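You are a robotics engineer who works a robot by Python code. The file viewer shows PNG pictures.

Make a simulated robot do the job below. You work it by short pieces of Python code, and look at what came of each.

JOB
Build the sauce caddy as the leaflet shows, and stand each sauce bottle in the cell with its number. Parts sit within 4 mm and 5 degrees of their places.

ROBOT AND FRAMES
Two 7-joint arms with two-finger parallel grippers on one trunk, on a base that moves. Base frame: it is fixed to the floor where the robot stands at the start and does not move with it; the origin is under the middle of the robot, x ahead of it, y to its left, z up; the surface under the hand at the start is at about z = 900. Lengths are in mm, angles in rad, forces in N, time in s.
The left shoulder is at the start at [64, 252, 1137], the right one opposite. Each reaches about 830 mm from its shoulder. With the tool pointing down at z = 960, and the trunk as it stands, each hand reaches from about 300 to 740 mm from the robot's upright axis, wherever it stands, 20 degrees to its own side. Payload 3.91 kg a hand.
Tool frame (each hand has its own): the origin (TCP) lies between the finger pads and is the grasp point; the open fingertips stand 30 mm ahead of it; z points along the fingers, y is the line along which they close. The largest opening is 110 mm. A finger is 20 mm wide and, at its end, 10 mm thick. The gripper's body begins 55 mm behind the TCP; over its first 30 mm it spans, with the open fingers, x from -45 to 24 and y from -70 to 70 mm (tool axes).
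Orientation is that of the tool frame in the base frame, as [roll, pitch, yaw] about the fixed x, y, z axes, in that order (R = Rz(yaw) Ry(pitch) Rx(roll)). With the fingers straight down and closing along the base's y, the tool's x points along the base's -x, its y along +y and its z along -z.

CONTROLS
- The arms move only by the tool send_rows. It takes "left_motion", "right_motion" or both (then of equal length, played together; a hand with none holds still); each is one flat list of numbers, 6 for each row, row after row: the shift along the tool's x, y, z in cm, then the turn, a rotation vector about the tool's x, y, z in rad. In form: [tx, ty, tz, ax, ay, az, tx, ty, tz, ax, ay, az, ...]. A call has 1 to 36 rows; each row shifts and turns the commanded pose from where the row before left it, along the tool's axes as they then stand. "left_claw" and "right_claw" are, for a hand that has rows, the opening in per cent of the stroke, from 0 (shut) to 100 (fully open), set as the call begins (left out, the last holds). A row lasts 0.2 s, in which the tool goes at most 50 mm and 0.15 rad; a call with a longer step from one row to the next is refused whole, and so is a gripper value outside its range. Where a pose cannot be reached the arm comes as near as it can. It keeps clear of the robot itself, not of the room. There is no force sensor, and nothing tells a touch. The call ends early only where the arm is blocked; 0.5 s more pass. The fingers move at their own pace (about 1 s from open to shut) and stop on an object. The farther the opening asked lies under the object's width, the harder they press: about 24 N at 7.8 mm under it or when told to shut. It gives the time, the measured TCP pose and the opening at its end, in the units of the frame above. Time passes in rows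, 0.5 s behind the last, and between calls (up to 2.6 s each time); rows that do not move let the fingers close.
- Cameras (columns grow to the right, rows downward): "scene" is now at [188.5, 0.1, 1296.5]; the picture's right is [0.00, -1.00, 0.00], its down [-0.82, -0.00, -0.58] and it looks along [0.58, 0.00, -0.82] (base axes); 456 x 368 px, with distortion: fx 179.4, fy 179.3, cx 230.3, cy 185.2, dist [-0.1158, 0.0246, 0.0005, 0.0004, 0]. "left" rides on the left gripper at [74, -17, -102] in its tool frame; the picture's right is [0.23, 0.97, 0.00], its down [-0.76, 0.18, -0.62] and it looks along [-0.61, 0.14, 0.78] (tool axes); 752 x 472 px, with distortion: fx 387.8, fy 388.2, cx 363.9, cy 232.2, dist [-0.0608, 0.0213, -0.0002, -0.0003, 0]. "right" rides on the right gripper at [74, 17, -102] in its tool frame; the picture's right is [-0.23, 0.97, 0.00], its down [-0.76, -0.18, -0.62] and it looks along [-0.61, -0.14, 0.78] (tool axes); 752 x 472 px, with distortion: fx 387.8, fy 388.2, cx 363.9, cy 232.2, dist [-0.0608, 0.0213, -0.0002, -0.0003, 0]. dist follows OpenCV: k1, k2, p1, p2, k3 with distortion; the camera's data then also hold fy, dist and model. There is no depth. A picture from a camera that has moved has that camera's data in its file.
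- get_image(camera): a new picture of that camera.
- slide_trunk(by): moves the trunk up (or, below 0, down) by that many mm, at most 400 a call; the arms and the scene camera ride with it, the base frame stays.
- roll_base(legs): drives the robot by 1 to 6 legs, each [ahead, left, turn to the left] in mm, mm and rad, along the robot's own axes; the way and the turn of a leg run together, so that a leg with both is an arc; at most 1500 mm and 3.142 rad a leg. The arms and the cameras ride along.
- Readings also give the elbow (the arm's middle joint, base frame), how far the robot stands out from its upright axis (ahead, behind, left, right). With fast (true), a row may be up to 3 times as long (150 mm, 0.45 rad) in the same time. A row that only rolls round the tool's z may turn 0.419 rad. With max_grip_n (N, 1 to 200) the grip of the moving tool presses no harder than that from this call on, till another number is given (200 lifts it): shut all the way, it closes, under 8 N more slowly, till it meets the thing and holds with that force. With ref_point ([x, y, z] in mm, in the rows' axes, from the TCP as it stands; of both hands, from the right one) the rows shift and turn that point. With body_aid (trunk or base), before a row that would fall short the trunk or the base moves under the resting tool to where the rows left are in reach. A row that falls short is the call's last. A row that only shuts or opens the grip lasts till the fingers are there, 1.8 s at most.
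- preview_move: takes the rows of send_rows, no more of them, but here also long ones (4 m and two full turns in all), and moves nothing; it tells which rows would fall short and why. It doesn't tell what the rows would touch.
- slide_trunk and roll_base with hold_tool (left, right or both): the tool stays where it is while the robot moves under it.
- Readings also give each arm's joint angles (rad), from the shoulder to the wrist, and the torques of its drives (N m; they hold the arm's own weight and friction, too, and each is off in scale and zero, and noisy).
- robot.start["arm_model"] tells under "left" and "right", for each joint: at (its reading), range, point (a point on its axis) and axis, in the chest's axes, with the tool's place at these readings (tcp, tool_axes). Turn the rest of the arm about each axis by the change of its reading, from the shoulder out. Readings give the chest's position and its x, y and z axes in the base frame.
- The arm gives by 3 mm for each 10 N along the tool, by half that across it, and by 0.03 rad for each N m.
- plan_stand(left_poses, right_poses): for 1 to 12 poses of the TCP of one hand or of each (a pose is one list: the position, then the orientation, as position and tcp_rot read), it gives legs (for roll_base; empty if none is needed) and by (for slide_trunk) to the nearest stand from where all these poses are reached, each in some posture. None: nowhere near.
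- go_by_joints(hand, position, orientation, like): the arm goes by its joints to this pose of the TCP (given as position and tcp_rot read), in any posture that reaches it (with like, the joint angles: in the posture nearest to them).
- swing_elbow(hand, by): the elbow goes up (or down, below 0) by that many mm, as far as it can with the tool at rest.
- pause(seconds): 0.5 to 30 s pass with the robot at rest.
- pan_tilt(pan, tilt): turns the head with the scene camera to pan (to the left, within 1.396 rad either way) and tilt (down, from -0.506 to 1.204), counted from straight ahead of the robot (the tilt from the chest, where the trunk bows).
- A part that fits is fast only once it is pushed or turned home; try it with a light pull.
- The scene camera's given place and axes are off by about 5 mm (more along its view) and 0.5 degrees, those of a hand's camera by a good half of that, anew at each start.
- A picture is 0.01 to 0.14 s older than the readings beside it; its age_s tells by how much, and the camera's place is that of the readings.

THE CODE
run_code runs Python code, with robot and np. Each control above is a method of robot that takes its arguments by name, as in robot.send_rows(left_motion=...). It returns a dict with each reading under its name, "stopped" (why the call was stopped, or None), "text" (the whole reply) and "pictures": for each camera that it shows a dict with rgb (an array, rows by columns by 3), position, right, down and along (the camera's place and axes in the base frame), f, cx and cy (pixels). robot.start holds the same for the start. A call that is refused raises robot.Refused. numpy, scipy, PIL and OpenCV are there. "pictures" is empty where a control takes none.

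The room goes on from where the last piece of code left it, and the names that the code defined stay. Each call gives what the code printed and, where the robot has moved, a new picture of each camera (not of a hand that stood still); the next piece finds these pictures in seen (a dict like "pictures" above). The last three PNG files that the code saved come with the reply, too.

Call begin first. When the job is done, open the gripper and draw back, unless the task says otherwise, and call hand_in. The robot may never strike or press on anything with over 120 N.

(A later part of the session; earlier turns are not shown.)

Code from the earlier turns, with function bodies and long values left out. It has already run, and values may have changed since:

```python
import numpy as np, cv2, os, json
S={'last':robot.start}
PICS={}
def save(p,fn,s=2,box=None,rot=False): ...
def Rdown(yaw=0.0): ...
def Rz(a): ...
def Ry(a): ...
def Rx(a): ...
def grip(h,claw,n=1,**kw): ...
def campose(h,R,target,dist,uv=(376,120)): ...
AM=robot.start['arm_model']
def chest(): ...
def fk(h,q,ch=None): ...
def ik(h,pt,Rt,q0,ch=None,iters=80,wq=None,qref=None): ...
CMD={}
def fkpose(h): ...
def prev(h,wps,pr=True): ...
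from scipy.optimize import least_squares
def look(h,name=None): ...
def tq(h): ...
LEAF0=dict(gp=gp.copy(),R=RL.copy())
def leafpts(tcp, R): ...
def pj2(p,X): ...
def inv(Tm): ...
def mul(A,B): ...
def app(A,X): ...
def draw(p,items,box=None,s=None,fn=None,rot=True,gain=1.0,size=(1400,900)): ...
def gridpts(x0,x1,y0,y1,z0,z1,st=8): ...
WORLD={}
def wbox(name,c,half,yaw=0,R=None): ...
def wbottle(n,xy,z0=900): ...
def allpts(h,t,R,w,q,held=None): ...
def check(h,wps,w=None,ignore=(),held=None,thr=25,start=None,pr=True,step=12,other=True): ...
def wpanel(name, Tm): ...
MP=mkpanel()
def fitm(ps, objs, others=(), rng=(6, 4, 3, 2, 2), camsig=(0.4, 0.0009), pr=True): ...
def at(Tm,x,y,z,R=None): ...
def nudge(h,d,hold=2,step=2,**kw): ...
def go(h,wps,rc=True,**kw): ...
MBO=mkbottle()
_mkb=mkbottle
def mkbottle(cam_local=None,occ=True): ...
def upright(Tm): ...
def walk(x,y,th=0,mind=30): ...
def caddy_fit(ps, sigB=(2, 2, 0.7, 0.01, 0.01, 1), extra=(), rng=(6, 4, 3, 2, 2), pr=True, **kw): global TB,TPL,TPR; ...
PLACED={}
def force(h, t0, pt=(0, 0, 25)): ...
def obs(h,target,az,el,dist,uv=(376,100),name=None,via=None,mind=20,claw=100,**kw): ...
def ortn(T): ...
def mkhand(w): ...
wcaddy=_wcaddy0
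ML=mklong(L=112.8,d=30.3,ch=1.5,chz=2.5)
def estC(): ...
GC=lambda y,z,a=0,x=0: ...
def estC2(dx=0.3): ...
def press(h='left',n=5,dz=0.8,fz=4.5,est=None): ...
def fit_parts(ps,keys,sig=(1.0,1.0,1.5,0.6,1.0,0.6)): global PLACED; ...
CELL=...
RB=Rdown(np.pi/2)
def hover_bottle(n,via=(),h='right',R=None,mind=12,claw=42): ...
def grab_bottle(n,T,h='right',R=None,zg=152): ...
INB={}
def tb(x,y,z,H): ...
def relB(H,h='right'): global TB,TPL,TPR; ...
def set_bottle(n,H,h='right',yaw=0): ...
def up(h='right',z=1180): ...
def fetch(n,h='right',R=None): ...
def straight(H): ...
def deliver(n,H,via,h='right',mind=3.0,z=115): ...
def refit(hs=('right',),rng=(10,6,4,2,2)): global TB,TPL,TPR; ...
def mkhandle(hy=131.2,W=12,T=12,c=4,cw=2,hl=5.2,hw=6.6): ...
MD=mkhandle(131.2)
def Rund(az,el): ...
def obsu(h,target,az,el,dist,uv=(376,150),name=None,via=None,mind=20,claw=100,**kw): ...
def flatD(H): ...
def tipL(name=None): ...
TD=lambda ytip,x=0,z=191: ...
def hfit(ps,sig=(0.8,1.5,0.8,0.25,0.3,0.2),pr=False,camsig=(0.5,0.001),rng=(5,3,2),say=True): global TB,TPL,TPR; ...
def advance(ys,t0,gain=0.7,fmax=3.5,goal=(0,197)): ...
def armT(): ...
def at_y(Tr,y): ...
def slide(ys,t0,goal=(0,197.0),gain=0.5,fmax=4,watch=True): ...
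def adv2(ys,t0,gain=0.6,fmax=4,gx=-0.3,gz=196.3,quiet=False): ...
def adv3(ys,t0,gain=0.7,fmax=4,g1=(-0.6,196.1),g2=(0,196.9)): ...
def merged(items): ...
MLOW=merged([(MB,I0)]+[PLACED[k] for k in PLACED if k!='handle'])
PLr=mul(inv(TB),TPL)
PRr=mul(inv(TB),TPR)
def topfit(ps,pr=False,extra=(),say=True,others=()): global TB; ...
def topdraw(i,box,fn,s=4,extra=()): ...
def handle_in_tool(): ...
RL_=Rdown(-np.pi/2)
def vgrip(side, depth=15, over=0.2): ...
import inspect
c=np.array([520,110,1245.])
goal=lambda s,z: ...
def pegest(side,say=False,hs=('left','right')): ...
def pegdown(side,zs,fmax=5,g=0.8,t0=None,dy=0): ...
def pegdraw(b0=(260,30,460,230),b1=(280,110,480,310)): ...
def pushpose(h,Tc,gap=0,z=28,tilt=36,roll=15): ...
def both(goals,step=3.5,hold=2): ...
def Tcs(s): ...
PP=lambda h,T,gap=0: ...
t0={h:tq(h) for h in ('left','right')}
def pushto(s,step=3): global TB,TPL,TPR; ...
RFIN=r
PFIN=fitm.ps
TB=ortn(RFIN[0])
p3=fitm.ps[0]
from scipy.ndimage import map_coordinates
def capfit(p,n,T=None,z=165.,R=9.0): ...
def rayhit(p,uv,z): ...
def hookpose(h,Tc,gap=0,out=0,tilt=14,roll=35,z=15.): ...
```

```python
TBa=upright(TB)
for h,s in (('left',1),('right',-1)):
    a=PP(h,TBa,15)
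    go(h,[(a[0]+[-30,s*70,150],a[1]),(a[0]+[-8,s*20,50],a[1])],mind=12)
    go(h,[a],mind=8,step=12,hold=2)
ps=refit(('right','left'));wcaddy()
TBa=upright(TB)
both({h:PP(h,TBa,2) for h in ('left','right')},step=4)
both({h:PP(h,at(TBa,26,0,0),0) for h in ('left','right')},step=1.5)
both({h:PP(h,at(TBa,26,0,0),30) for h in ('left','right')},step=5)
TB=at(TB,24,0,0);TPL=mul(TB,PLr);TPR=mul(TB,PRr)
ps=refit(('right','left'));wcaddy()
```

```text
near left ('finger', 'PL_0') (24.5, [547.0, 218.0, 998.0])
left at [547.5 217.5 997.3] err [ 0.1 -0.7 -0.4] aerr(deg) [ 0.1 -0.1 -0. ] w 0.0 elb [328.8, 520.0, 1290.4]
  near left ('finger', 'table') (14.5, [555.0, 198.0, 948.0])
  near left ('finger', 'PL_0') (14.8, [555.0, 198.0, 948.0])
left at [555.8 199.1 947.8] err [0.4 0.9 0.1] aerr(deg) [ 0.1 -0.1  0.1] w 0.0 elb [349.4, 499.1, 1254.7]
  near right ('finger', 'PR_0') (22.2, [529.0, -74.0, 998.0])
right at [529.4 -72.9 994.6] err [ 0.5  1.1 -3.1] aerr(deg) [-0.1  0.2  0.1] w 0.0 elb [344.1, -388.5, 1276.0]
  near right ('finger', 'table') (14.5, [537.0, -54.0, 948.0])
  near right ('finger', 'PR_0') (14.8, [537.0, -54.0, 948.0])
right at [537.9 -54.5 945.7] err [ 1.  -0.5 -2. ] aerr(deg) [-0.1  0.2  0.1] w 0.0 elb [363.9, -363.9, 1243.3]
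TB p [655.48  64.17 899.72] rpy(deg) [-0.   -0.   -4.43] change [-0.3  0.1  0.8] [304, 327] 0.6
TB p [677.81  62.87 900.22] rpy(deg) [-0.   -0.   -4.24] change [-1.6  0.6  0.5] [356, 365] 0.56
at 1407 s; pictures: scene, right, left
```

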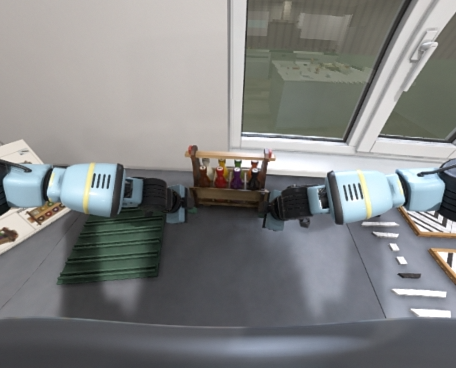

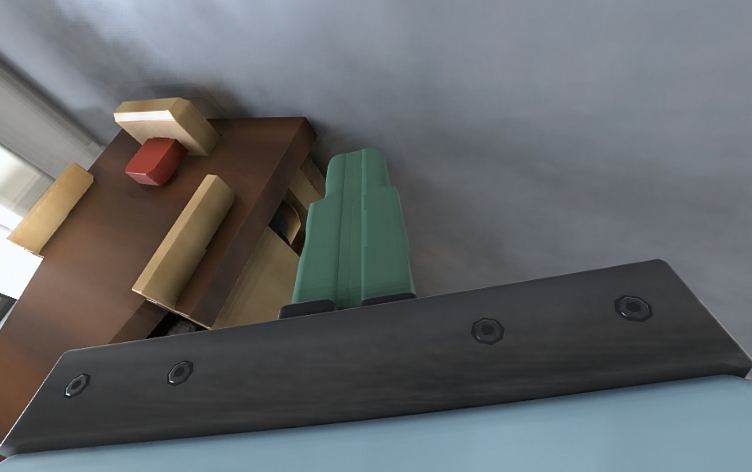

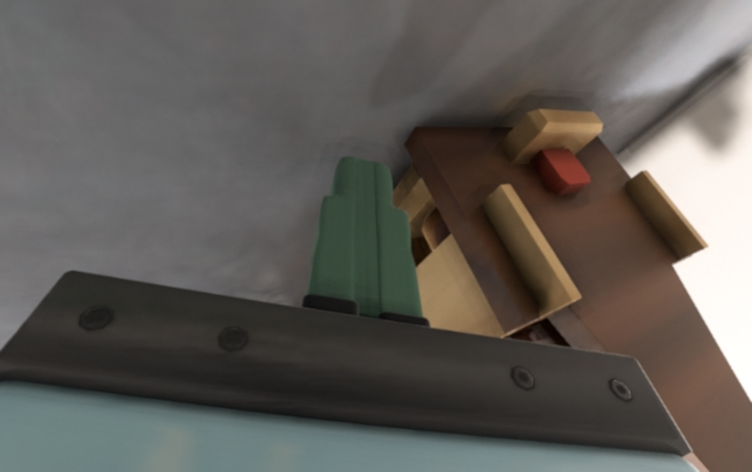

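```python
T0=upright(RFIN[0]);c0=app(T0,np.array([[110+50,45-620,0.]]))[0];c0[2]=960
wbox('sill',c0,(50,620,25),R=T0[1])
HP=lambda h,T,gap=0,out=0:hookpose(h,T,gap,out,tilt=20,roll=35,z=15.)
HW={}
for h,s in (('left',1),('right',-1)):
    a=HP(h,TB,5);b=HP(h,TB,5,45);c_=HP(h,TB,5,110)
    P,R=CMD[h]
    HW[h]=[(P+[-5,s*55,70],R),c_,b,a]
    print(h,a[0].round(1),c_[0].round(1))
    check(h,HW[h],w=0);prev(h,HW[h])
    print('  sill/wall/holder only');check(h,HW[h],w=0,ignore=('base','P','in_','table','bot'),thr=50)
```

```text
left [725.1 220.  938.3] [ 699.   285.2 1023. ]
  near left ('finger', 'base_t') (3.8, [722.0, 227.0, 947.0])
  near left ('finger', 'table') (6.1, [725.0, 220.0, 938.0])
  near left ('finger', 'PL_0') (9.0, [725.0, 220.0, 938.0])
  near left ('finger', 'in_railF') (10.6, [725.0, 220.0, 938.0])
  near left ('finger', 'in_pegBL') (14.8, [725.0, 220.0, 938.0])
  near left ('finger', 'base_p') (21.3, [725.0, 220.0, 938.0])
every row is in reach
  sill/wall/holder only
  near left ('cam', 'holder') (29.0, [725.0, 220.0, 938.0])
  near left ('body', 'rack') (48.1, [725.0, 220.0, 938.0])
right [701.4 -99.5 938.3] [ 666.  -160.2 1023. ]
  near right ('finger', 'base_t') (3.8, [698.0, -106.0, 947.0])
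  near right ('body', 'sill') (3.8, [701.0, -100.0, 938.0])
  near right ('finger', 'table') (6.1, [701.0, -100.0, 938.0])
  near right ('finger', 'PR_0') (9.3, [701.0, -100.0, 938.0])
  near right ('finger', 'in_railF') (10.6, [701.0, -100.0, 938.0])
  near right ('finger', 'in_pegBR') (14.7, [701.0, -100.0, 938.0])
every row is in reach
  sill/wall/holder only
  near right ('body', 'sill') (3.8, [701.0, -100.0, 938.0])
  near right ('finger', 'sill') (32.5, [701.0, -100.0, 938.0])
at 1407 s; pictures: scene
```

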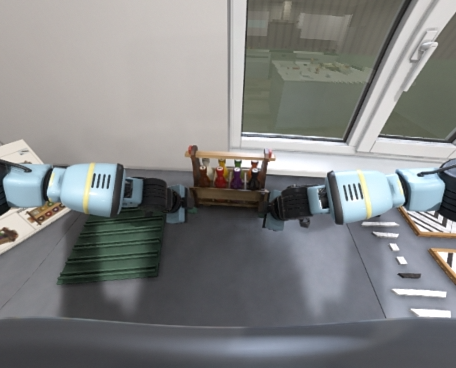

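```python
for tl,ro in ((30,32),(34,32),(34,36)):
    HP=lambda h,T,gap=0,out=0:hookpose(h,T,gap,out,tilt=tl,roll=ro,z=17.)
    print(tl,ro)
    for h,s in (('right',-1),):
        a=HP(h,TB,5);b=HP(h,TB,5,45);c_=HP(h,TB,5,110)
        P,R=CMD[h]
        W=[(P+[-5,s*55,70],R),c_,b,a,HP(h,TB,0)]
        check(h,W,w=0,ignore=('base_t',));prev(h,W)
```

```text
30 32
  near right ('finger', 'table') (7.2, [694.0, -98.0, 939.0])
  near right ('finger', 'PR_0') (9.1, [694.0, -98.0, 939.0])
  near right ('finger', 'in_railF') (11.6, [699.0, -98.0, 939.0])
  near right ('finger', 'in_pegBR') (11.9, [694.0, -98.0, 939.0])
  near right ('finger', 'base_p') (21.0, [699.0, -98.0, 939.0])
  near right ('body', 'sill') (21.0, [699.0, -98.0, 939.0])
every row is in reach
34 32
  near right ('finger', 'table') (6.7, [699.0, -98.0, 938.0])
  near right ('finger', 'PR_0') (9.1, [694.0, -98.0, 938.0])
  near right ('finger', 'in_pegBR') (11.9, [694.0, -98.0, 938.0])
  near right ('finger', 'in_railF') (11.9, [699.0, -98.0, 938.0])
  near right ('finger', 'base_p') (21.0, [699.0, -98.0, 938.0])
  near right ('body', 'in_railN') (23.9, [694.0, -98.0, 938.0])
every row is in reach
34 36
  near right ('finger', 'table') (6.2, [699.0, -100.0, 937.0])
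  near right ('finger', 'PR_0') (9.4, [699.0, -100.0, 937.0])
  near right ('finger', 'in_railF') (12.1, [693.0, -106.0, 945.0])
  near right ('finger', 'in_pegBR') (13.5, [694.0, -99.0, 937.0])
  near right ('body', 'sill') (21.2, [699.0, -100.0, 937.0])
  near right ('finger', 'base_p') (21.4, [699.0, -100.0, 937.0])
every row is in reach
at 1407 s; pictures: scene
```

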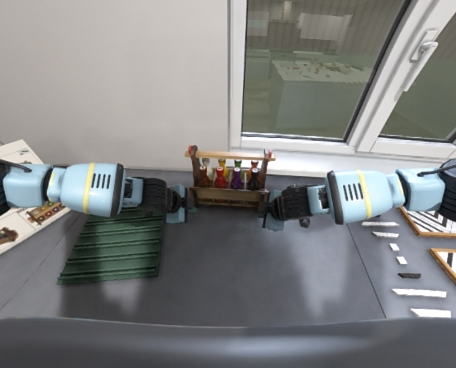

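```python
HP=lambda h,T,gap=0,out=0:hookpose(h,T,gap,out,tilt=30,roll=32,z=17.)
for h,s in (('left',1),('right',-1)):
    P,R=CMD[h]
    go(h,[(P+[-5,s*55,70],R),HP(h,TB,5,110),HP(h,TB,5,45)],mind=10,hold=2)
ps=refit(('right','left'));wcaddy()
for h in ('left','right'):
    go(h,[HP(h,TB,5)],mind=2,step=7,hold=2)
ps=refit(('right','left'));wcaddy()
def tips():
    for h in ('left','right'):
        T=mul(inv(TB),ortn(fkpose(h)));print(h,'tip',app(T,np.array([[0,0,30.]]))[0].round(1),'contact at',app(mul(inv(upright(TB)),HP(h,TB,0)),np.array([[0,0,30.]]))[0].round(1))
tips()
```

```text
near left ('finger', 'in_pegBL') (22.9, [705.0, 244.0, 972.0])
  near left ('finger', 'table') (24.0, [566.0, 205.0, 957.0])
left at [703.9 241.6 971.9] err [-1.2 -2.5 -0.4] aerr(deg) [-0.2 -0.   0.2] w 0.0 elb [365.1, 471.6, 1203.2]
  near right ('finger', 'in_pegBR') (22.8, [678.0, -120.0, 972.0])
  near right ('finger', 'table') (24.0, [546.0, -61.0, 957.0])
right at [ 678.8 -122.9  973.1] err [ 0.8 -2.5  0.8] aerr(deg) [ 0.2 -0.1 -0. ] w 0.0 elb [353.5, -375.6, 1229.3]
TB p [677.24  62.55 900.18] rpy(deg) [-0.  -0.  -4.4] change [-0.6 -0.3 -0. ] [167, 173] 0.32
  near left ('finger', 'base_t') (3.4, [718.0, 225.0, 947.0])
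  near left ('finger', 'table') (7.1, [722.0, 218.0, 939.0])
  near left ('finger', 'PL_0') (8.8, [722.0, 218.0, 939.0])
  near left ('finger', 'in_railF') (11.6, [722.0, 218.0, 939.0])
  near left ('finger', 'in_pegBL') (12.9, [722.0, 218.0, 939.0])
  near left ('finger', 'base_p') (21.0, [722.0, 218.0, 939.0])
left at [722.5 217.8 939.1] err [ 0.3 -0.7 -0.1] aerr(deg) [-0.1  0.1 -0.2] w 0.0 elb [376.1, 432.3, 1174.4]
  near right ('finger', 'base_t') (3.6, [698.0, -98.0, 939.0])
  near right ('finger', 'table') (7.1, [698.0, -98.0, 939.0])
  near right ('finger', 'PR_0') (9.1, [698.0, -98.0, 939.0])
  near right ('finger', 'in_railF') (11.5, [693.0, -104.0, 948.0])
  near right ('finger', 'in_pegBR') (12.8, [698.0, -98.0, 939.0])
  near right ('finger', 'base_p') (21.0, [698.0, -98.0, 939.0])
right at [699.3 -98.8 940.5] err [ 1.5 -0.4  1.3] aerr(deg) [ 0.2 -0.2  0.1] w 0.0 elb [369.8, -346.8, 1201.1]
TB p [677.46  62.97 900.89] rpy(deg) [-0.   -0.   -4.29] change [0.2 0.4 0.7] [128, 131] 0.14
left tip [ 46.7 141.5  16.7] contact at [ 40.6 143.   17. ]
right tip [  46.  -142.9   17.9] contact at [  40.6 -143.    17. ]
at 1417 s; pictures: scene, right, left
```

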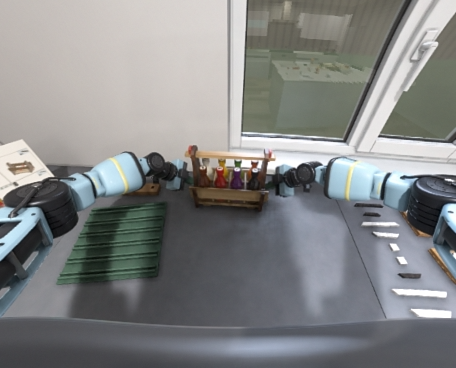

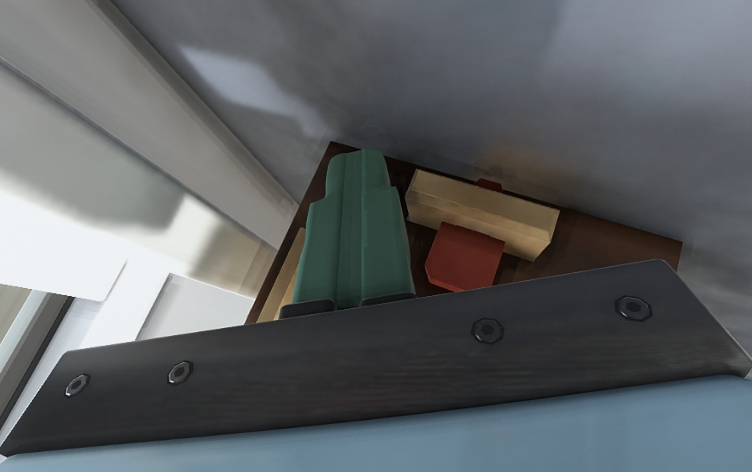

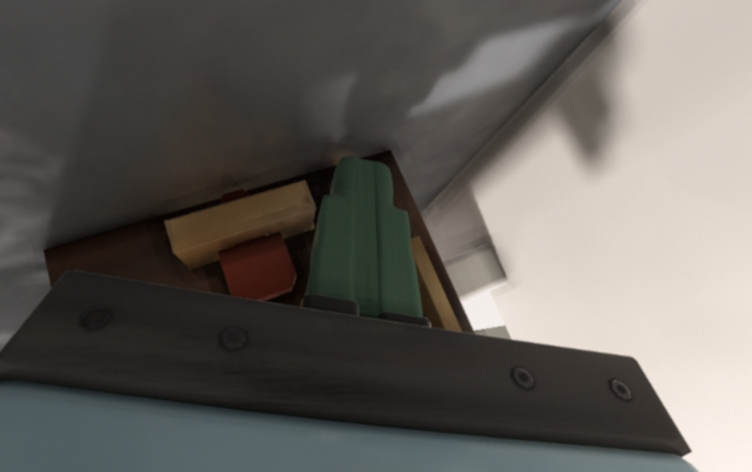

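```python
def pull(d,dy=0,step=3):
    global TB,TPL,TPR
    Ta=upright(TB)
    both({h:HP(h,Ta,1) for h in ('left','right')},step=2)
    t0={h:tq(h) for h in ('left','right')}
    Tb=at(Ta,-d-2,dy,0)
    both({h:HP(h,Tb,0) for h in ('left','right')},step=step)
    print({h:force(h,t0[h]) for h in t0})
    both({h:HP(h,Tb,7) for h in ('left','right')},step=3)
    TB=ortn(at(TB,-d,dy,0));TPL=mul(TB,PLr);TPR=mul(TB,PRr)
    refit(('right','left'));wcaddy();tips()
pull(20,3)
def capview(h='right'):
    s=1 if h=='left' else -1
    go(h,[HP(h,TB,7,45)],mind=1,step=10)
    R=Rz(np.radians(-4))@Ry(np.radians(-15))@(RL_ if s>0 else RB)
    t=campose(h,R,app(TB,np.array([[0,s*30,165.]]))[0],290,(376,190))
    go(h,[HP(h,TB,7,130),((t[0]-20,t[1]+s*110,t[2]),R),(t,R)],mind=12,claw=100,w=110)
    return look(h)
def caps(p):
    caddy_fit([p],sigB=(0.01,0.01,0.01,0.001,0.001,0.001),others=[(MBO,mul(TB,T)) for T in INB.values()],rng=(8,5,3,2),pr=False,camsig=(1.5,0.003));q=fitm.ps[0]
    o={n:capfit(q,n) for n in range(1,9)};print({n:v for n,v in o.items() if v[0]>35});return q
```

```text
{'left': array([ 7.2, -1.2,  5.8]), 'right': array([ 2.7, -4.6,  9.4])}
TB p [660.47  64.43 900.46] rpy(deg) [-0.   -0.   -4.25] change [ 2.7 -3.  -0.4] [103, 102] 0.13
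left tip [ 41.8 145.4  16.4] contact at [ 40.6 143.   17. ]
right tip [  42.2 -139.5   17.3] contact at [  40.6 -143.    17. ]
at 1421 s; pictures: scene, right, left
```

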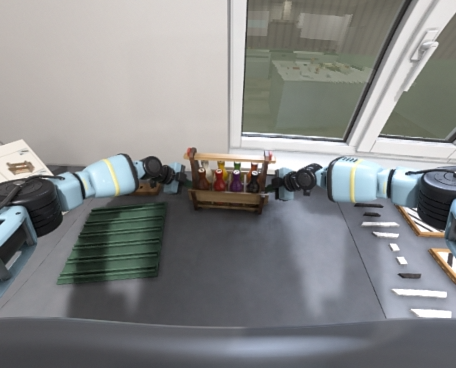

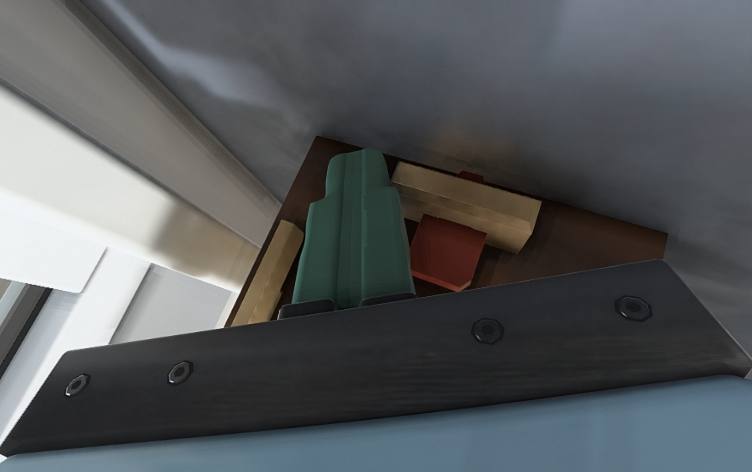

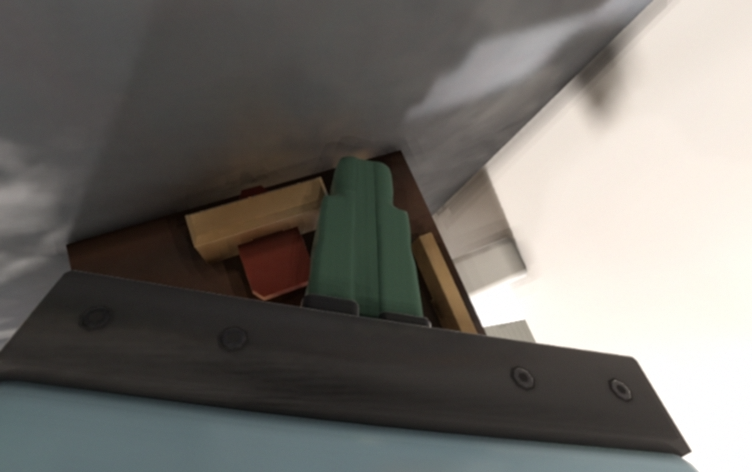

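```python
def capview(h='right'):
    s=1 if h=='left' else -1
    go(h,[HP(h,TB,7,45)],mind=-1,step=10)
    R=Rz(np.radians(-4))@Ry(np.radians(-15))@(RL_ if s>0 else RB)
    t=campose(h,R,app(TB,np.array([[-15,s*30,165.]]))[0],290,(376,190))
    go(h,[HP(h,TB,7,130),((t[0]-20,t[1]+s*130,t[2]),R)],mind=12)
    go(h,[(t,R)],mind=12,claw=100,w=110,hold=3)
    return look(h)
p=capview();q=caps(p);save(p,'a.png',2,(200,40,560,300))
```

```text
near right ('finger', 'base_t') (2.1, [675.0, -100.0, 948.0])
  near right ('finger', 'in_railF') (12.8, [675.0, -100.0, 948.0])
  near right ('finger', 'PR_0') (12.9, [675.0, -100.0, 948.0])
  near right ('finger', 'in_pegBR') (13.5, [675.0, -100.0, 948.0])
  near right ('finger', 'table') (16.0, [675.0, -100.0, 948.0])
  near right ('finger', 'base_p') (24.9, [675.0, -100.0, 948.0])
right at [ 663.6 -116.6  972.2] err [ 0.9  2.4 -0.3] aerr(deg) [-0.3 -0.  -0.2] w 0.0 elb [350.8, -378.4, 1244.7]
right at [ 571.6 -172.  1201.7] err [-1.4  0.1 -1.4] aerr(deg) [-0.1  0.1 -0.3] w 0.0 elb [299.7, -378.3, 1408.0]
right at [ 591.8  -41.9 1203.3] err [-1.2  0.2  0.2] aerr(deg) [-0.  -0.1  0.1] w 109.7 elb [349.5, -275.8, 1423.4]
{5: (57, -4.0, 0.25), 6: (87, -4.0, 1.25), 7: (81, -3.75, 2.5), 8: (117, -4.0, 1.5)}
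at 1428 s; pictures: scene, right, a.png
```

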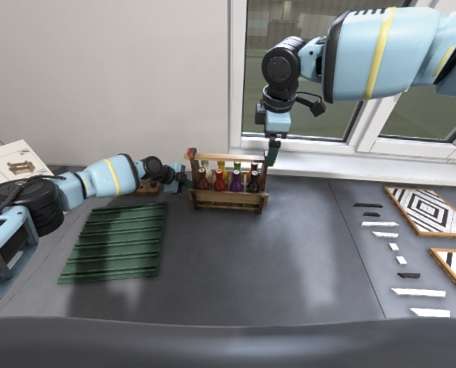

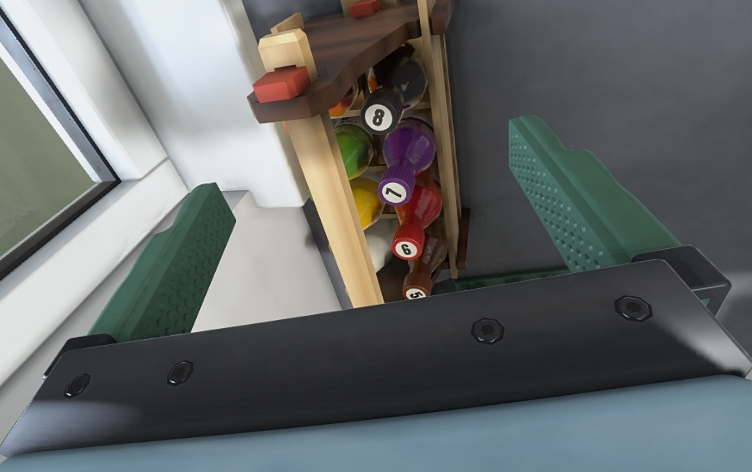

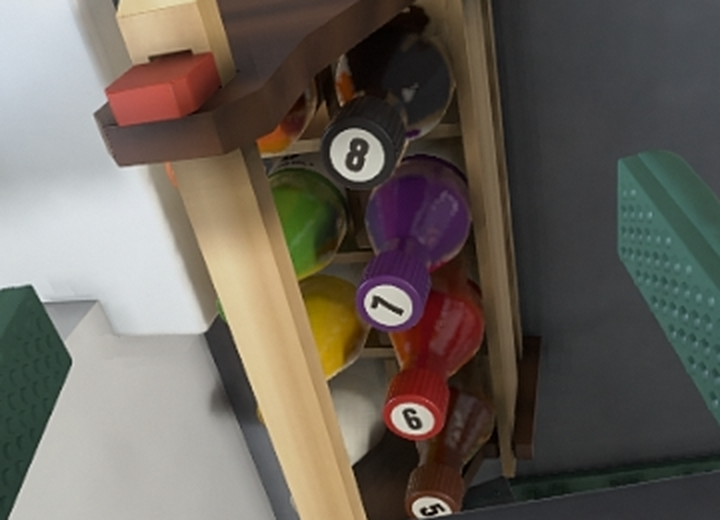

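```python
go('left',[HP('left',TB,7,45)],mind=-1,step=10)
go('left',[HP('left',TB,7,130),((580,300,1200),Ry(np.radians(-15))@RL_)],mind=12)
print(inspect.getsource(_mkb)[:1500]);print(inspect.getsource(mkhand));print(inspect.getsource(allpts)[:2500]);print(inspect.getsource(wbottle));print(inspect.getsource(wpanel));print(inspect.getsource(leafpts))
P=np.vstack([np.array(e) for e in MP.E]);print(sorted({(round(abs(a[0]),1),round(a[2],1)) for a in P}))
print([k for k in WORLD])
```

```text
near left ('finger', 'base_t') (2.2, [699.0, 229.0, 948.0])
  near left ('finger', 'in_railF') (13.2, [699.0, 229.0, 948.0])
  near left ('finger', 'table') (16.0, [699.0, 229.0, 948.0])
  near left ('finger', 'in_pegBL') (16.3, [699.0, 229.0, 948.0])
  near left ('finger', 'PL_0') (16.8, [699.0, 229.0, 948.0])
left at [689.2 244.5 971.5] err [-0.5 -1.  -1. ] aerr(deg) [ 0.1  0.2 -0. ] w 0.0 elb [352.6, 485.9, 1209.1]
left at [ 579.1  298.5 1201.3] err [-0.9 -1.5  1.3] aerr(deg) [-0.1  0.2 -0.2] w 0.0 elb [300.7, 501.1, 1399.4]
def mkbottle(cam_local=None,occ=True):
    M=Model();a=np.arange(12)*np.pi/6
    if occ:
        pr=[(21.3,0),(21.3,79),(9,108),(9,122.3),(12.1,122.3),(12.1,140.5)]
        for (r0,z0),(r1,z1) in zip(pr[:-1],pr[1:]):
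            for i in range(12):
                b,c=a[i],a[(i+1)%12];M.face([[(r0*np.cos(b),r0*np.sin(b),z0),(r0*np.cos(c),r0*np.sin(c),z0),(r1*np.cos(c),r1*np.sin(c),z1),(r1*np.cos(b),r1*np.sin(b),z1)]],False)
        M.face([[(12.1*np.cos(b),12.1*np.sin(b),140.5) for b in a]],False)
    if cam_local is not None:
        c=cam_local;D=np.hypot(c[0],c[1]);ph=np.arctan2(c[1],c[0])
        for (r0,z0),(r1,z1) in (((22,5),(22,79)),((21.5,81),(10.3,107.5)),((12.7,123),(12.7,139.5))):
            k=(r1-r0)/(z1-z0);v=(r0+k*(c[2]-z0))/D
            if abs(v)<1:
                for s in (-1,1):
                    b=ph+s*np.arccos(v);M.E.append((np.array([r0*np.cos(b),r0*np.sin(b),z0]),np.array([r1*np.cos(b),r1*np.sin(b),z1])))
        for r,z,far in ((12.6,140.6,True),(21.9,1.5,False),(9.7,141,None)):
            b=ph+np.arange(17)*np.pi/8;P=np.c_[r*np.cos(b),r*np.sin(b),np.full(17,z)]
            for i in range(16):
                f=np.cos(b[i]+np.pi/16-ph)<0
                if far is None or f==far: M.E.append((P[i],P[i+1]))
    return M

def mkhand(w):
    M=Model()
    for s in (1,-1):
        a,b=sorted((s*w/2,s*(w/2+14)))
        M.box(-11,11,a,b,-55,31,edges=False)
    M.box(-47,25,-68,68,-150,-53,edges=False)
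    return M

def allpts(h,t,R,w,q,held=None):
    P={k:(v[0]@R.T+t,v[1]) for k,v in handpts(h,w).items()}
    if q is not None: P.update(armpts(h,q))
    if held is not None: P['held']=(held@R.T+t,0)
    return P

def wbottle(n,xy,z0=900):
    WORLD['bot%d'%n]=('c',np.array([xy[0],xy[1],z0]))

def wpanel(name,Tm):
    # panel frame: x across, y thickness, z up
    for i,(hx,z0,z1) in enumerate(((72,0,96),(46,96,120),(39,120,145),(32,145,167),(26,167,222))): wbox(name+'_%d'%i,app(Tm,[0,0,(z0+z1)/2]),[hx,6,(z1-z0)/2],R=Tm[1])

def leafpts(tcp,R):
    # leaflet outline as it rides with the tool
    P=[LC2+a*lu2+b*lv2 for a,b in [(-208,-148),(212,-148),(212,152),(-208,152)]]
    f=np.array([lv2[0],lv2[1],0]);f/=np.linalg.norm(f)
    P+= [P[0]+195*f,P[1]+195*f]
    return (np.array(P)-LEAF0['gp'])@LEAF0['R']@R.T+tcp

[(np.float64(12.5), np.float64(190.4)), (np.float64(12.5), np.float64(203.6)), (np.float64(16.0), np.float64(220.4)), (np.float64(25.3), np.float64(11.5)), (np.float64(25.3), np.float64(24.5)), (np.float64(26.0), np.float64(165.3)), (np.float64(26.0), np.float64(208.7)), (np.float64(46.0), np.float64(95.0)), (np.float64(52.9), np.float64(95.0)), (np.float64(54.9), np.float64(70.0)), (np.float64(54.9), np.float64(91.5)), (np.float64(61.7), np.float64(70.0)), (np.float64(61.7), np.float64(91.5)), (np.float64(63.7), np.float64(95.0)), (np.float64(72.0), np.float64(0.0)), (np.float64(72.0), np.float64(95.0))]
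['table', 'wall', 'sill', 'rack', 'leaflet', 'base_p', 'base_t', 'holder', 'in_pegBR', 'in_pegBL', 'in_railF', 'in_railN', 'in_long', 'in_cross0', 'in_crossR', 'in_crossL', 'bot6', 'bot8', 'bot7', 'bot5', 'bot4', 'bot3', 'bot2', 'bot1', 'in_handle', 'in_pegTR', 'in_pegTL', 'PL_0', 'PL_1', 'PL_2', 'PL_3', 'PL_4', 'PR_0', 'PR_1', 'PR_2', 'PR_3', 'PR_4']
at 1432 s; pictures: scene, left
```

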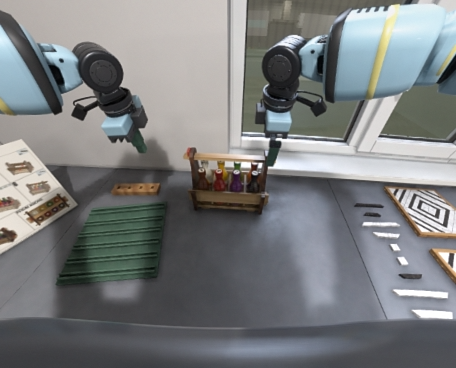

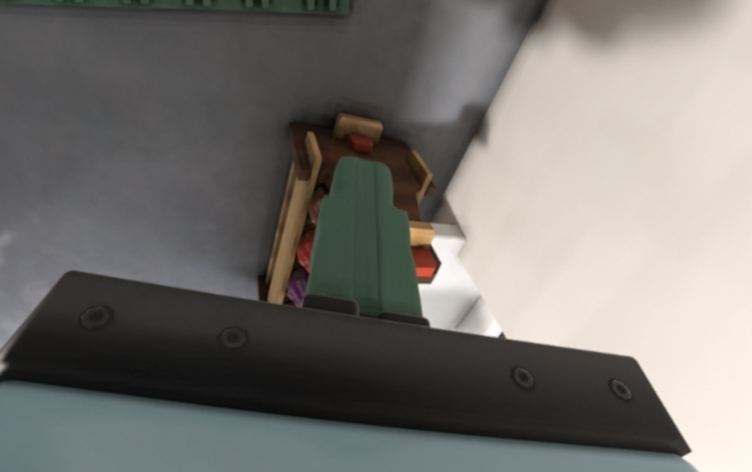

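```python
Lp=leafpts(LEAF0['gp'],LEAF0['R']);print(Lp.round());print(app(inv(upright(TB)),Lp).round())
print(AM['left']['point'] if 'point' in AM['left'] else AM['left'].keys())
p_,R_,pts,ax=fk('left',np.array(S['last']['left_joint angles']),chest());print(np.round(pts),np.round(p_))
```

```text
[[ 369.  218.  905.]
 [ 323. -199.  904.]
 [ 472. -216. 1164.]
 [ 518.  201. 1165.]
 [ 562.  196.  905.]
 [ 517. -221.  904.]]
[[-303.  132.    4.]
 [-317. -288.    4.]
 [-167. -294.  263.]
 [-153.  126.  264.]
 [-108.  124.    4.]
 [-122. -296.    4.]]
[[20.0, 182.0, 0.0], [20.0, 252.0, 0.0], [13.4, 333.2, 57.8], [20.1, 511.9, 210.1], [94.1, 485.2, 276.2], [247.0, 381.6, 373.7], [271.9, 381.6, 324.6]]
[[  75.  243. 1245.]
 [  75.  313. 1245.]
 [ 136.  376. 1292.]
 [ 301.  503. 1401.]
 [ 388.  450. 1406.]
 [ 532.  300. 1385.]
 [ 546.  300. 1332.]] [ 581.  300. 1202.]
at 1432 s; pictures: none, as the robot has not moved
```

```python
def fpts(w):
    F=[]
    for s in (-1,1):
        a=w/2+0.9;F+=[gridpts(-10,10,s*a,s*(a+10),6,30,1.5),gridpts(-10.5,10.5,s*a,s*(a+17),-45,6,2),gridpts(-13,13,s*(a+3),s*min(a+23,74),-55,-45,3)]
    return np.vstack(F),np.vstack([gridpts(-27,24,-65,65,-102,-53,5),gridpts(-45,-25,-25,25,-100,-57,5)])
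def boxd(X,c,hf):
    d=np.abs(X-c)-hf;return np.linalg.norm(np.maximum(d,0),axis=1)+np.minimum(d.max(1),0)
def clr(T,w):
    F,B=fpts(w);X=np.vstack([F,B])@T[1].T+T[0]
    hd=boxd(X,np.array([0,0,196.]),np.array([12,151.5,6.])).min()
    hw=np.interp(X[:,2],[0,95,95.1,165.3,208.7,220.4],[72,72,46,26,26,16])
    d=np.c_[np.abs(X[:,0])-hw,np.abs(np.abs(X[:,1])-119.7)-6,X[:,2]-220.4]
    pn=(np.linalg.norm(np.maximum(d,0),axis=1)+np.minimum(d.max(1),0)).min()
    pg=min(boxd(X,np.array([0,s*131.3,213.]),np.array([11.7,4.5,11.])).min() for s in (1,-1))
    return round(hd,1),round(pn,1),round(pg,1)
def capgrip(n,cx,cy,phi=0,e=10,lean=0,zt=154.):
    # cap centre (cx,cy); phi turns the closing axis; e: the finger's edge on the handle side lies e mm past the cap's axis
    sx=np.sign(CELL[n][0])
    R=Rz(np.radians(phi))@Ry(np.radians(lean))@Rdown(0)
    out=Rz(np.radians(phi))@np.array([sx,0,0.])
    tip=np.array([cx,cy,zt])+out*(10-e)
    return (tip-R[:,2]*30,R)
for n,cy in ((1,88.5),(4,-86.5),(2,30.5)):
    for phi in (0,10,15,20):
        for e in (2.5,4,6):
            for lean in (0,5):
                ph=-phi*np.sign(cy);T=capgrip(n,25.1,cy,ph,e,lean)
                c_=clr(T,30)
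                if min(c_)>1.5 and (n!=2 or phi==0): print(n,ph,e,lean,c_,T[1][:,2].round(2))
```

```text
1 -20.0 2.5 5 (np.float64(2.0), np.float64(2.6), np.float64(22.2)) [-0.08  0.03 -1.  ]
4 15.0 2.5 5 (np.float64(4.7), np.float64(1.6), np.float64(20.5)) [-0.08 -0.02 -1.  ]
4 20.0 2.5 5 (np.float64(2.0), np.float64(3.4), np.float64(22.7)) [-0.08 -0.03 -1.  ]
2 0.0 2.5 0 (np.float64(10.1), np.float64(24.6), np.float64(33.9)) [ 0.  0. -1.]
2 0.0 2.5 5 (np.float64(13.2), np.float64(25.9), np.float64(34.9)) [-0.09  0.   -1.  ]
2 0.0 4 0 (np.float64(8.6), np.float64(24.6), np.float64(33.9)) [ 0.  0. -1.]
2 0.0 4 5 (np.float64(11.7), np.float64(25.8), np.float64(34.7)) [-0.09  0.   -1.  ]
2 0.0 6 0 (np.float64(6.6), np.float64(24.6), np.float64(33.9)) [ 0.  0. -1.]
2 0.0 6 5 (np.float64(9.7), np.float64(25.6), np.float64(34.6)) [-0.09  0.   -1.  ]
at 1432 s; pictures: none, as the robot has not moved
```

```python
P=np.vstack([np.array(e) for e in ML.E]);print('long divider top',P[:,2].max()+19,'half thickness',np.abs(P[:,0]).max())
go('right',[((540,-150,1240),Ry(np.radians(-15))@RB)],mind=15)
go('left',[((500,300,1220),RL_)],mind=15)
walk(64,312,mind=25)
print(S['last']['robot x, y, heading'])
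def topview(x=14,y=0,el=68):
    p=obs('right',app(TB,np.array([[x,y,150.]]))[0],8,el,290,uv=(376,140),mind=15)
    return p
go('right',[((580,90,1240),Ry(np.radians(-15))@Rdown(0))],mind=15)
p=topview();print(p['position'],S['last']['right_joint angles'])
ps=refit(('right',));wcaddy();q=caps(p)
save(p,'a.png',1.9,(110,20,630,260))
```

```text
long divider top 84.0 half thickness 3.0
right at [ 540.4 -149.6 1239.1] err [ 0.4  0.4 -0.9] aerr(deg) [ 0.1 -0.  -0.2] w 109.7 elb [286.3, -377.5, 1431.3]
left at [ 501.6  299.8 1220.6] err [ 1.6 -0.2  0.6] aerr(deg) [0.1 0.  0.1] w 0.0 elb [276.4, 515.1, 1412.8]
robot [67.6, 314.3, 0.002] chest [59.6, 312.0, 1252.1]
[67.5, 314.6, 0.002]
right at [ 579.2   89.9 1241.3] err [-0.8 -0.1  1.3] aerr(deg) [-0.2 -0.1 -0. ] w 109.7 elb [298.3, -116.8, 1431.1]
right hand would fall short: row 18, 19, 20, 21 (row 18: joint 3, 7 at its end (1 is at the shoulder); short by 1.0 mm and 0.07 rad; another posture of the arm reaches the last pose; with body_aid the robot looks for a place from which the rows are in reach)
Traceback (most recent call last):
  File "code270", line 7, in topview
    p=obs('right',app(TB,np.array([[x,y,150.]]))[0],8,el,290,uv=(376,140),mind=15)
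  File "code127", line 3, in obs
    go(h,(via or [])+[(t,R)],mind=mind,claw=claw,hold=1,**kw)
    ~~^^^^^^^^^^^^^^^^^^^^^^^^^^^^^^^^^^^^^^^^^^^^^^^^^^^^^^^
  File "code89", line 7, in go
    r=_go(h,wps,**kw)
  File "code58", line 62, in go
    if not prev(h,W,False): prev(h,W);raise RuntimeError('not in reach')
                                      ^^^^^^^^^^^^^^^^^^^^^^^^^^^^^^^^^^
RuntimeError: not in reach
at 1443 s; pictures: scene, right, left
```

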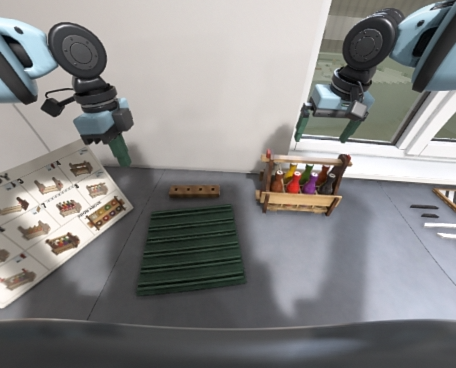

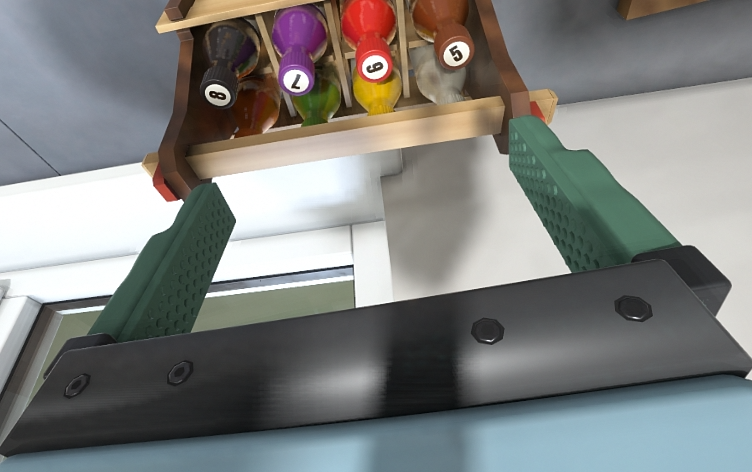

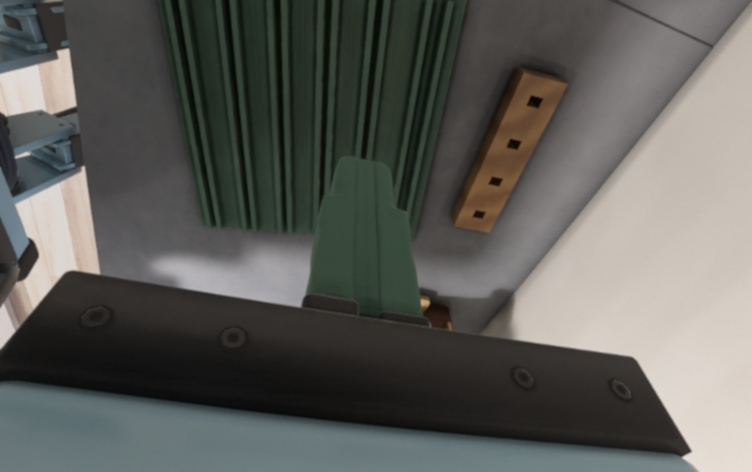

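```python
def capfit(p,n,T=None,z=165.,R=9.0,c=(0,0),W=6):
    T=T or TB
    th=np.linspace(0,2*np.pi,48,endpoint=False);g=cv2.GaussianBlur(p['rgb'][...,2].astype(np.float32),(0,0),0.6)
    D=np.arange(-W,W+.01,0.25);dx,dy=[a.ravel() for a in np.meshgrid(D+c[0],D+c[1])];v=[]
    for d in (-0.7,0.7):
        X=np.stack([CELL[n][0]+dx[:,None]+(R+d)*np.cos(th),CELL[n][1]+dy[:,None]+(R+d)*np.sin(th),np.full((len(dx),48),z)],-1).reshape(-1,3)
        q=pj2(p,app(T,X));v.append(map_coordinates(g,[q[:,1],q[:,0]],order=1).reshape(len(dx),48))
    sc=np.clip(v[0]-v[1],-20,200).mean(1);i=sc.argmax()
    return (round(float(sc[i])),float(dx[i]),float(dy[i]))
LEAN=3
def leverpose(n,xf,zt=155.,dy=1.):
    # xf: x of the near finger's back at the cap's top
    R=Ry(np.radians(-LEAN))@RB
    tip=np.array([xf+10.9+(165-zt)*np.tan(np.radians(LEAN)),CELL[n][1]+dy,zt])
    return ortn(mul(upright(TB),(tip-R[:,2]*30,R)))
def see(h='right',rng=(5,3,2,2)):
    global TB,TPL,TPR
    p=look(h);oth=[(MBO,mul(TB,T)) for T in INB.values()]+[(mkhand(S['last'][h+'_width']),p['tool'])]
    caddy_fit([p],sigB=(2,2,0.7,0.01,0.01,0.3),others=oth,rng=rng,pr=False,camsig=(0.02,0.0002))
    TB=ortn(TB);TPL=ortn(TPL);TPR=ortn(TPR);q=fitm.ps[0];T=mul(inv(TB),p['tool'])
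    see.tip=app(T,np.array([[0,0,30.]]))[0];see.p=q;see.T=T
    return q
ps=refit(('right',));wcaddy()
go('right',[((600,60,1240),Ry(np.radians(-10))@RB)],mind=15,claw=0)
a=leverpose(3,43,235);go('right',[a],mind=10,hold=2);print(S['last']['right_joint angles'])
q=see(rng=(8,5,3,2));wcaddy();print(see.tip.round(1),{n:capfit(q,n) for n in range(1,9)})
draw(q,[(MLOW,TB),(MP,TPL),(MP,TPR),(MD,mul(TB,PLACED['handle'][1]))],(200,0,600,300),2.5,'a.png',rot=False)
print([prev('right',[leverpose(n,43,235),leverpose(n,43,155)],False) for n in (3,4,2,1)])
```

```text
TB p [663.65  64.61 899.46] rpy(deg) [-0.   -0.   -4.09] change [ 3.2  0.2 -1. ] [606] 0.24
right at [ 599.6   58.  1239.7] err [-0.4 -2.  -0.3] aerr(deg) [-0.1 -0.1  0.1] w 0.0 elb [317.3, -117.7, 1400.5]
right at [ 710.7   32.9 1163.7] err [ 0.5 -0.1 -0.7] aerr(deg) [-0.2 -0.1 -0.1] w 0.0 elb [393.8, -13.3, 1331.7]
[2.018, 0.311, -1.981, 0.593, 1.965, -1.562, -1.258]
[ 49.1 -28.9 234.1] {1: (15, -5.75, 4.5), 2: (82, -4.5, 1.0), 3: (114, -4.25, 2.25), 4: (1, -1.75, 5.0), 5: (130, -3.5, 0.25), 6: (142, -3.75, 1.25), 7: (100, -3.75, 2.5), 8: (0, -6.0, -6.0)}
[True, True, True, True]
at 1448 s; pictures: scene, right, a.png
```

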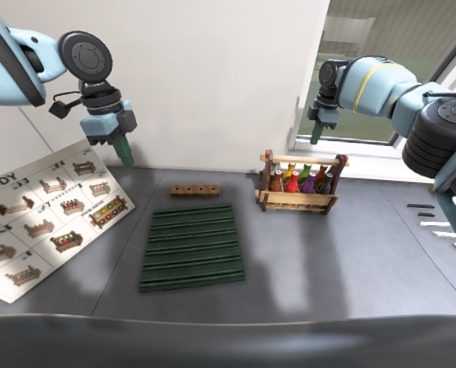

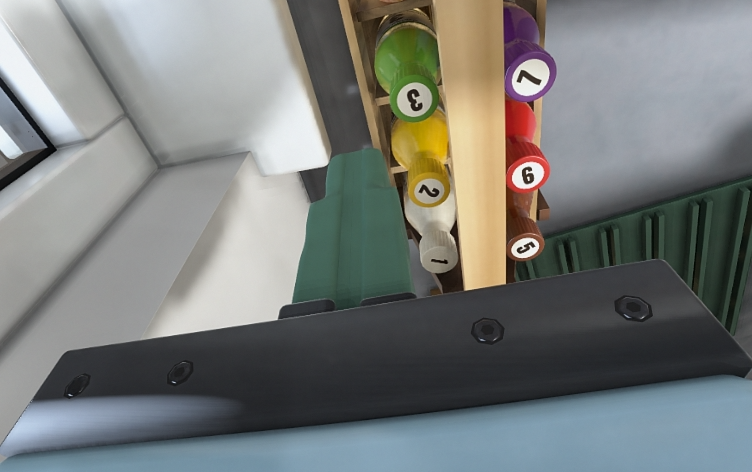

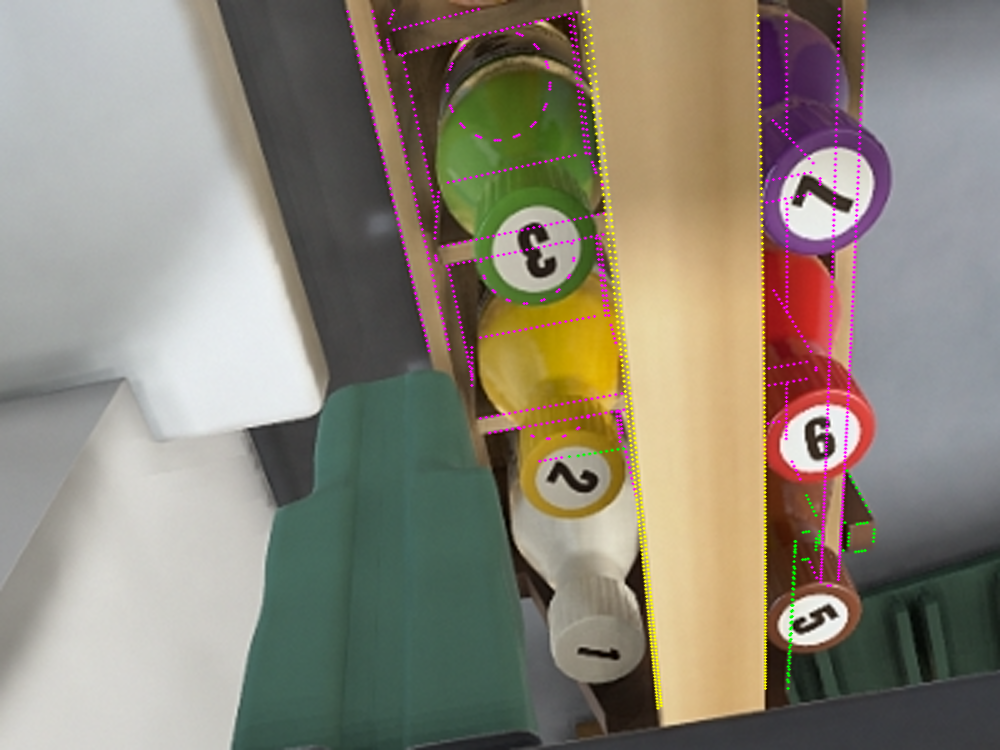

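```python
def capnow(n,cx=-4,W=7):
    q=see();return capfit(q,n,c=(cx,1),W=W)
dy=2
go('right',[leverpose(3,43,185,dy)],mind=3,step=12);q=see()
go('right',[leverpose(3,43,155,dy)],mind=2,step=6,hold=2)
c=capnow(3);print(see.tip.round(1),c)
t0=tq('right')
for i in range(10):
    if c[1]<=-9: break
    d=2 if c[1]>-6.5 else 1
    nudge('right',TB[1]@np.array([-d,0,0.]),step=1,hold=1)
    c=capnow(3,c[1]);F=force('right',t0);print(see.tip.round(1),c,F)
    if np.linalg.norm(F)>5 or c[0]<30: break
save(see.p,'a.png',3,(280,40,560,280))
```

```text
near right ('finger', 'bot3') (20.7, [714.0, 34.0, 1115.0])
  near right ('finger', 'in_handle') (23.1, [714.0, 34.0, 1115.0])
right at [ 713.1   34.1 1113.8] err [-0.6  0.  -0.9] aerr(deg) [-0.1 -0.2  0. ] w 0.0 elb [399.1, -17.4, 1305.4]
  near right ('finger', 'bot3') (0.4, [714.0, 34.0, 1084.0])
  near right ('finger', 'in_handle') (22.1, [714.0, 34.0, 1084.0])
Traceback (most recent call last):
  File "code272", line 5, in <module>
    go('right',[leverpose(3,43,155,dy)],mind=2,step=6,hold=2)
    ~~^^^^^^^^^^^^^^^^^^^^^^^^^^^^^^^^^^^^^^^^^^^^^^^^^^^^^^^
  File "code89", line 7, in go
    r=_go(h,wps,**kw)
  File "code58", line 61, in go
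    if d<mind: raise RuntimeError('too near: %s'%d)
               ^^^^^^^^^^^^^^^^^^^^^^^^^^^^^^^^^^^^
RuntimeError: too near: 0.4
at 1450 s; pictures: scene, right
```

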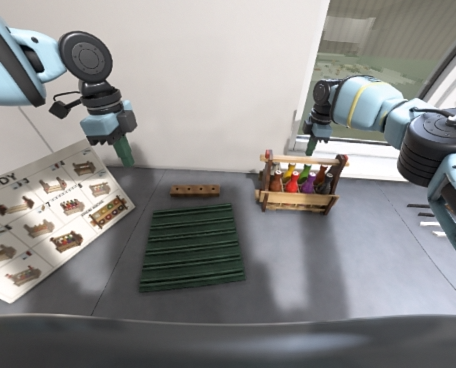

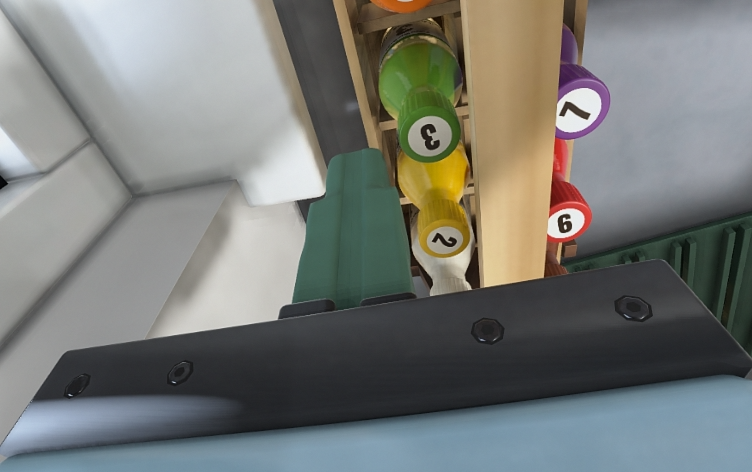

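```python
go('right',[leverpose(3,43,155,dy)],mind=2,step=6,hold=2,ignore=('bot3',))
c=capnow(3);print(see.tip.round(1),c)
def lever(n,goal=-9.0,cap=None):
    cap=cap or capnow
    c=cap(n);t0=tq('right')
    for i in range(12):
        if c[1]<=goal: break
        d=2 if c[1]>goal+2.6 else 1
        nudge('right',TB[1]@np.array([-d,0,0.]),step=1,hold=1)
        c=cap(n,c[1]);F=force('right',t0);print(see.tip.round(1),c,F)
        if np.linalg.norm(F)>6 or c[0]<12 or see.tip[0]<41.5: break
    return c
c=lever(3)
save(see.p,'a.png',3,(280,40,560,280))
```

```text
near right ('finger', 'in_handle') (22.1, [714.0, 34.0, 1084.0])
right at [ 713.3   32.9 1084. ] err [-1.  -1.1 -0.1] aerr(deg) [-0.1 -0.1 -0.2] w 0.0 elb [400.9, -16.9, 1293.8]
[ 52.9 -27.5 155.3] (78, -4.25, 2.25)
[ 50.9 -26.7 155.5] (82, -4.25, 2.0) [0.1 0.1 0.8]
[ 49.3 -26.6 155.4] (73, -4.25, 2.25) [ 0.7 -0.   0.8]
[ 46.8 -27.4 155.4] (67, -5.0, 1.5) [ 0.5 -0.1  0.2]
[ 44.4 -27.1 155.2] (57, -7.5, 2.5) [ 0.8  0.1 -0.4]
[ 44.4 -26.  154.3] (67, -7.5, 3.0) [ 1.  -0.3  0.5]
[ 42.6 -25.7 154.2] (59, -9.0, 3.25) [ 0.3 -0.2 -0.9]
at 1456 s; pictures: scene, right, a.png
```

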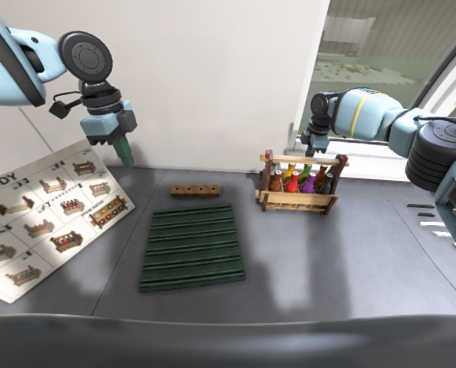

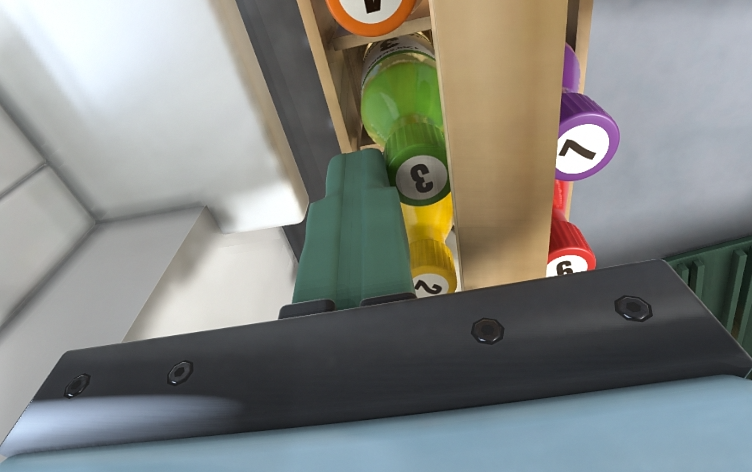

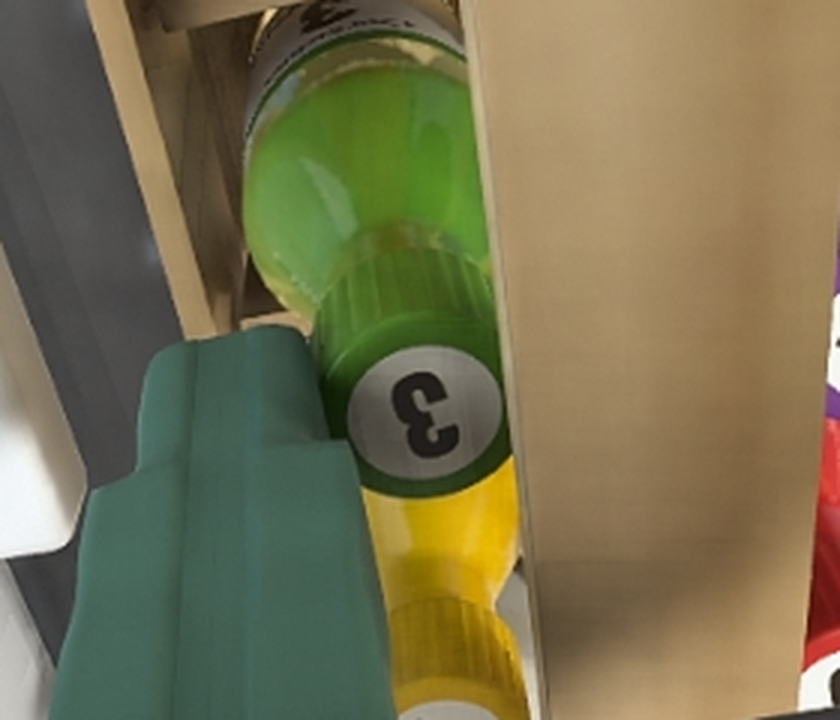

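```python
nudge('right',TB[1]@np.array([17,-1.5,0.]),step=1,hold=3)
c=capnow(3,-2);print(see.tip.round(1),c)
go('right',[leverpose(3,49,200,dy)],mind=2,step=10,hold=2)
q=see();print({n:capfit(q,n) for n in range(1,9)})
```

```text
[ 58.8 -28.5 155.8] (91, -4.25, 1.75)
  near right ('finger', 'bot3') (7.0, [720.0, 32.0, 1096.0])
right at [ 716.2   34.9 1129.9] err [-2.2  1.3  0.8] aerr(deg) [-0.1 -0.1 -0.1] w 0.0 elb [399.7, -4.3, 1312.8]
{1: (12, 0.0, -6.0), 2: (82, -4.5, 1.25), 3: (109, -4.25, 2.0), 4: (1, 0.5, 4.25), 5: (38, -3.75, 0.5), 6: (128, -3.75, 1.5), 7: (93, -4.0, 2.75), 8: (0, -6.0, -6.0)}
at 1462 s; pictures: scene, right
```

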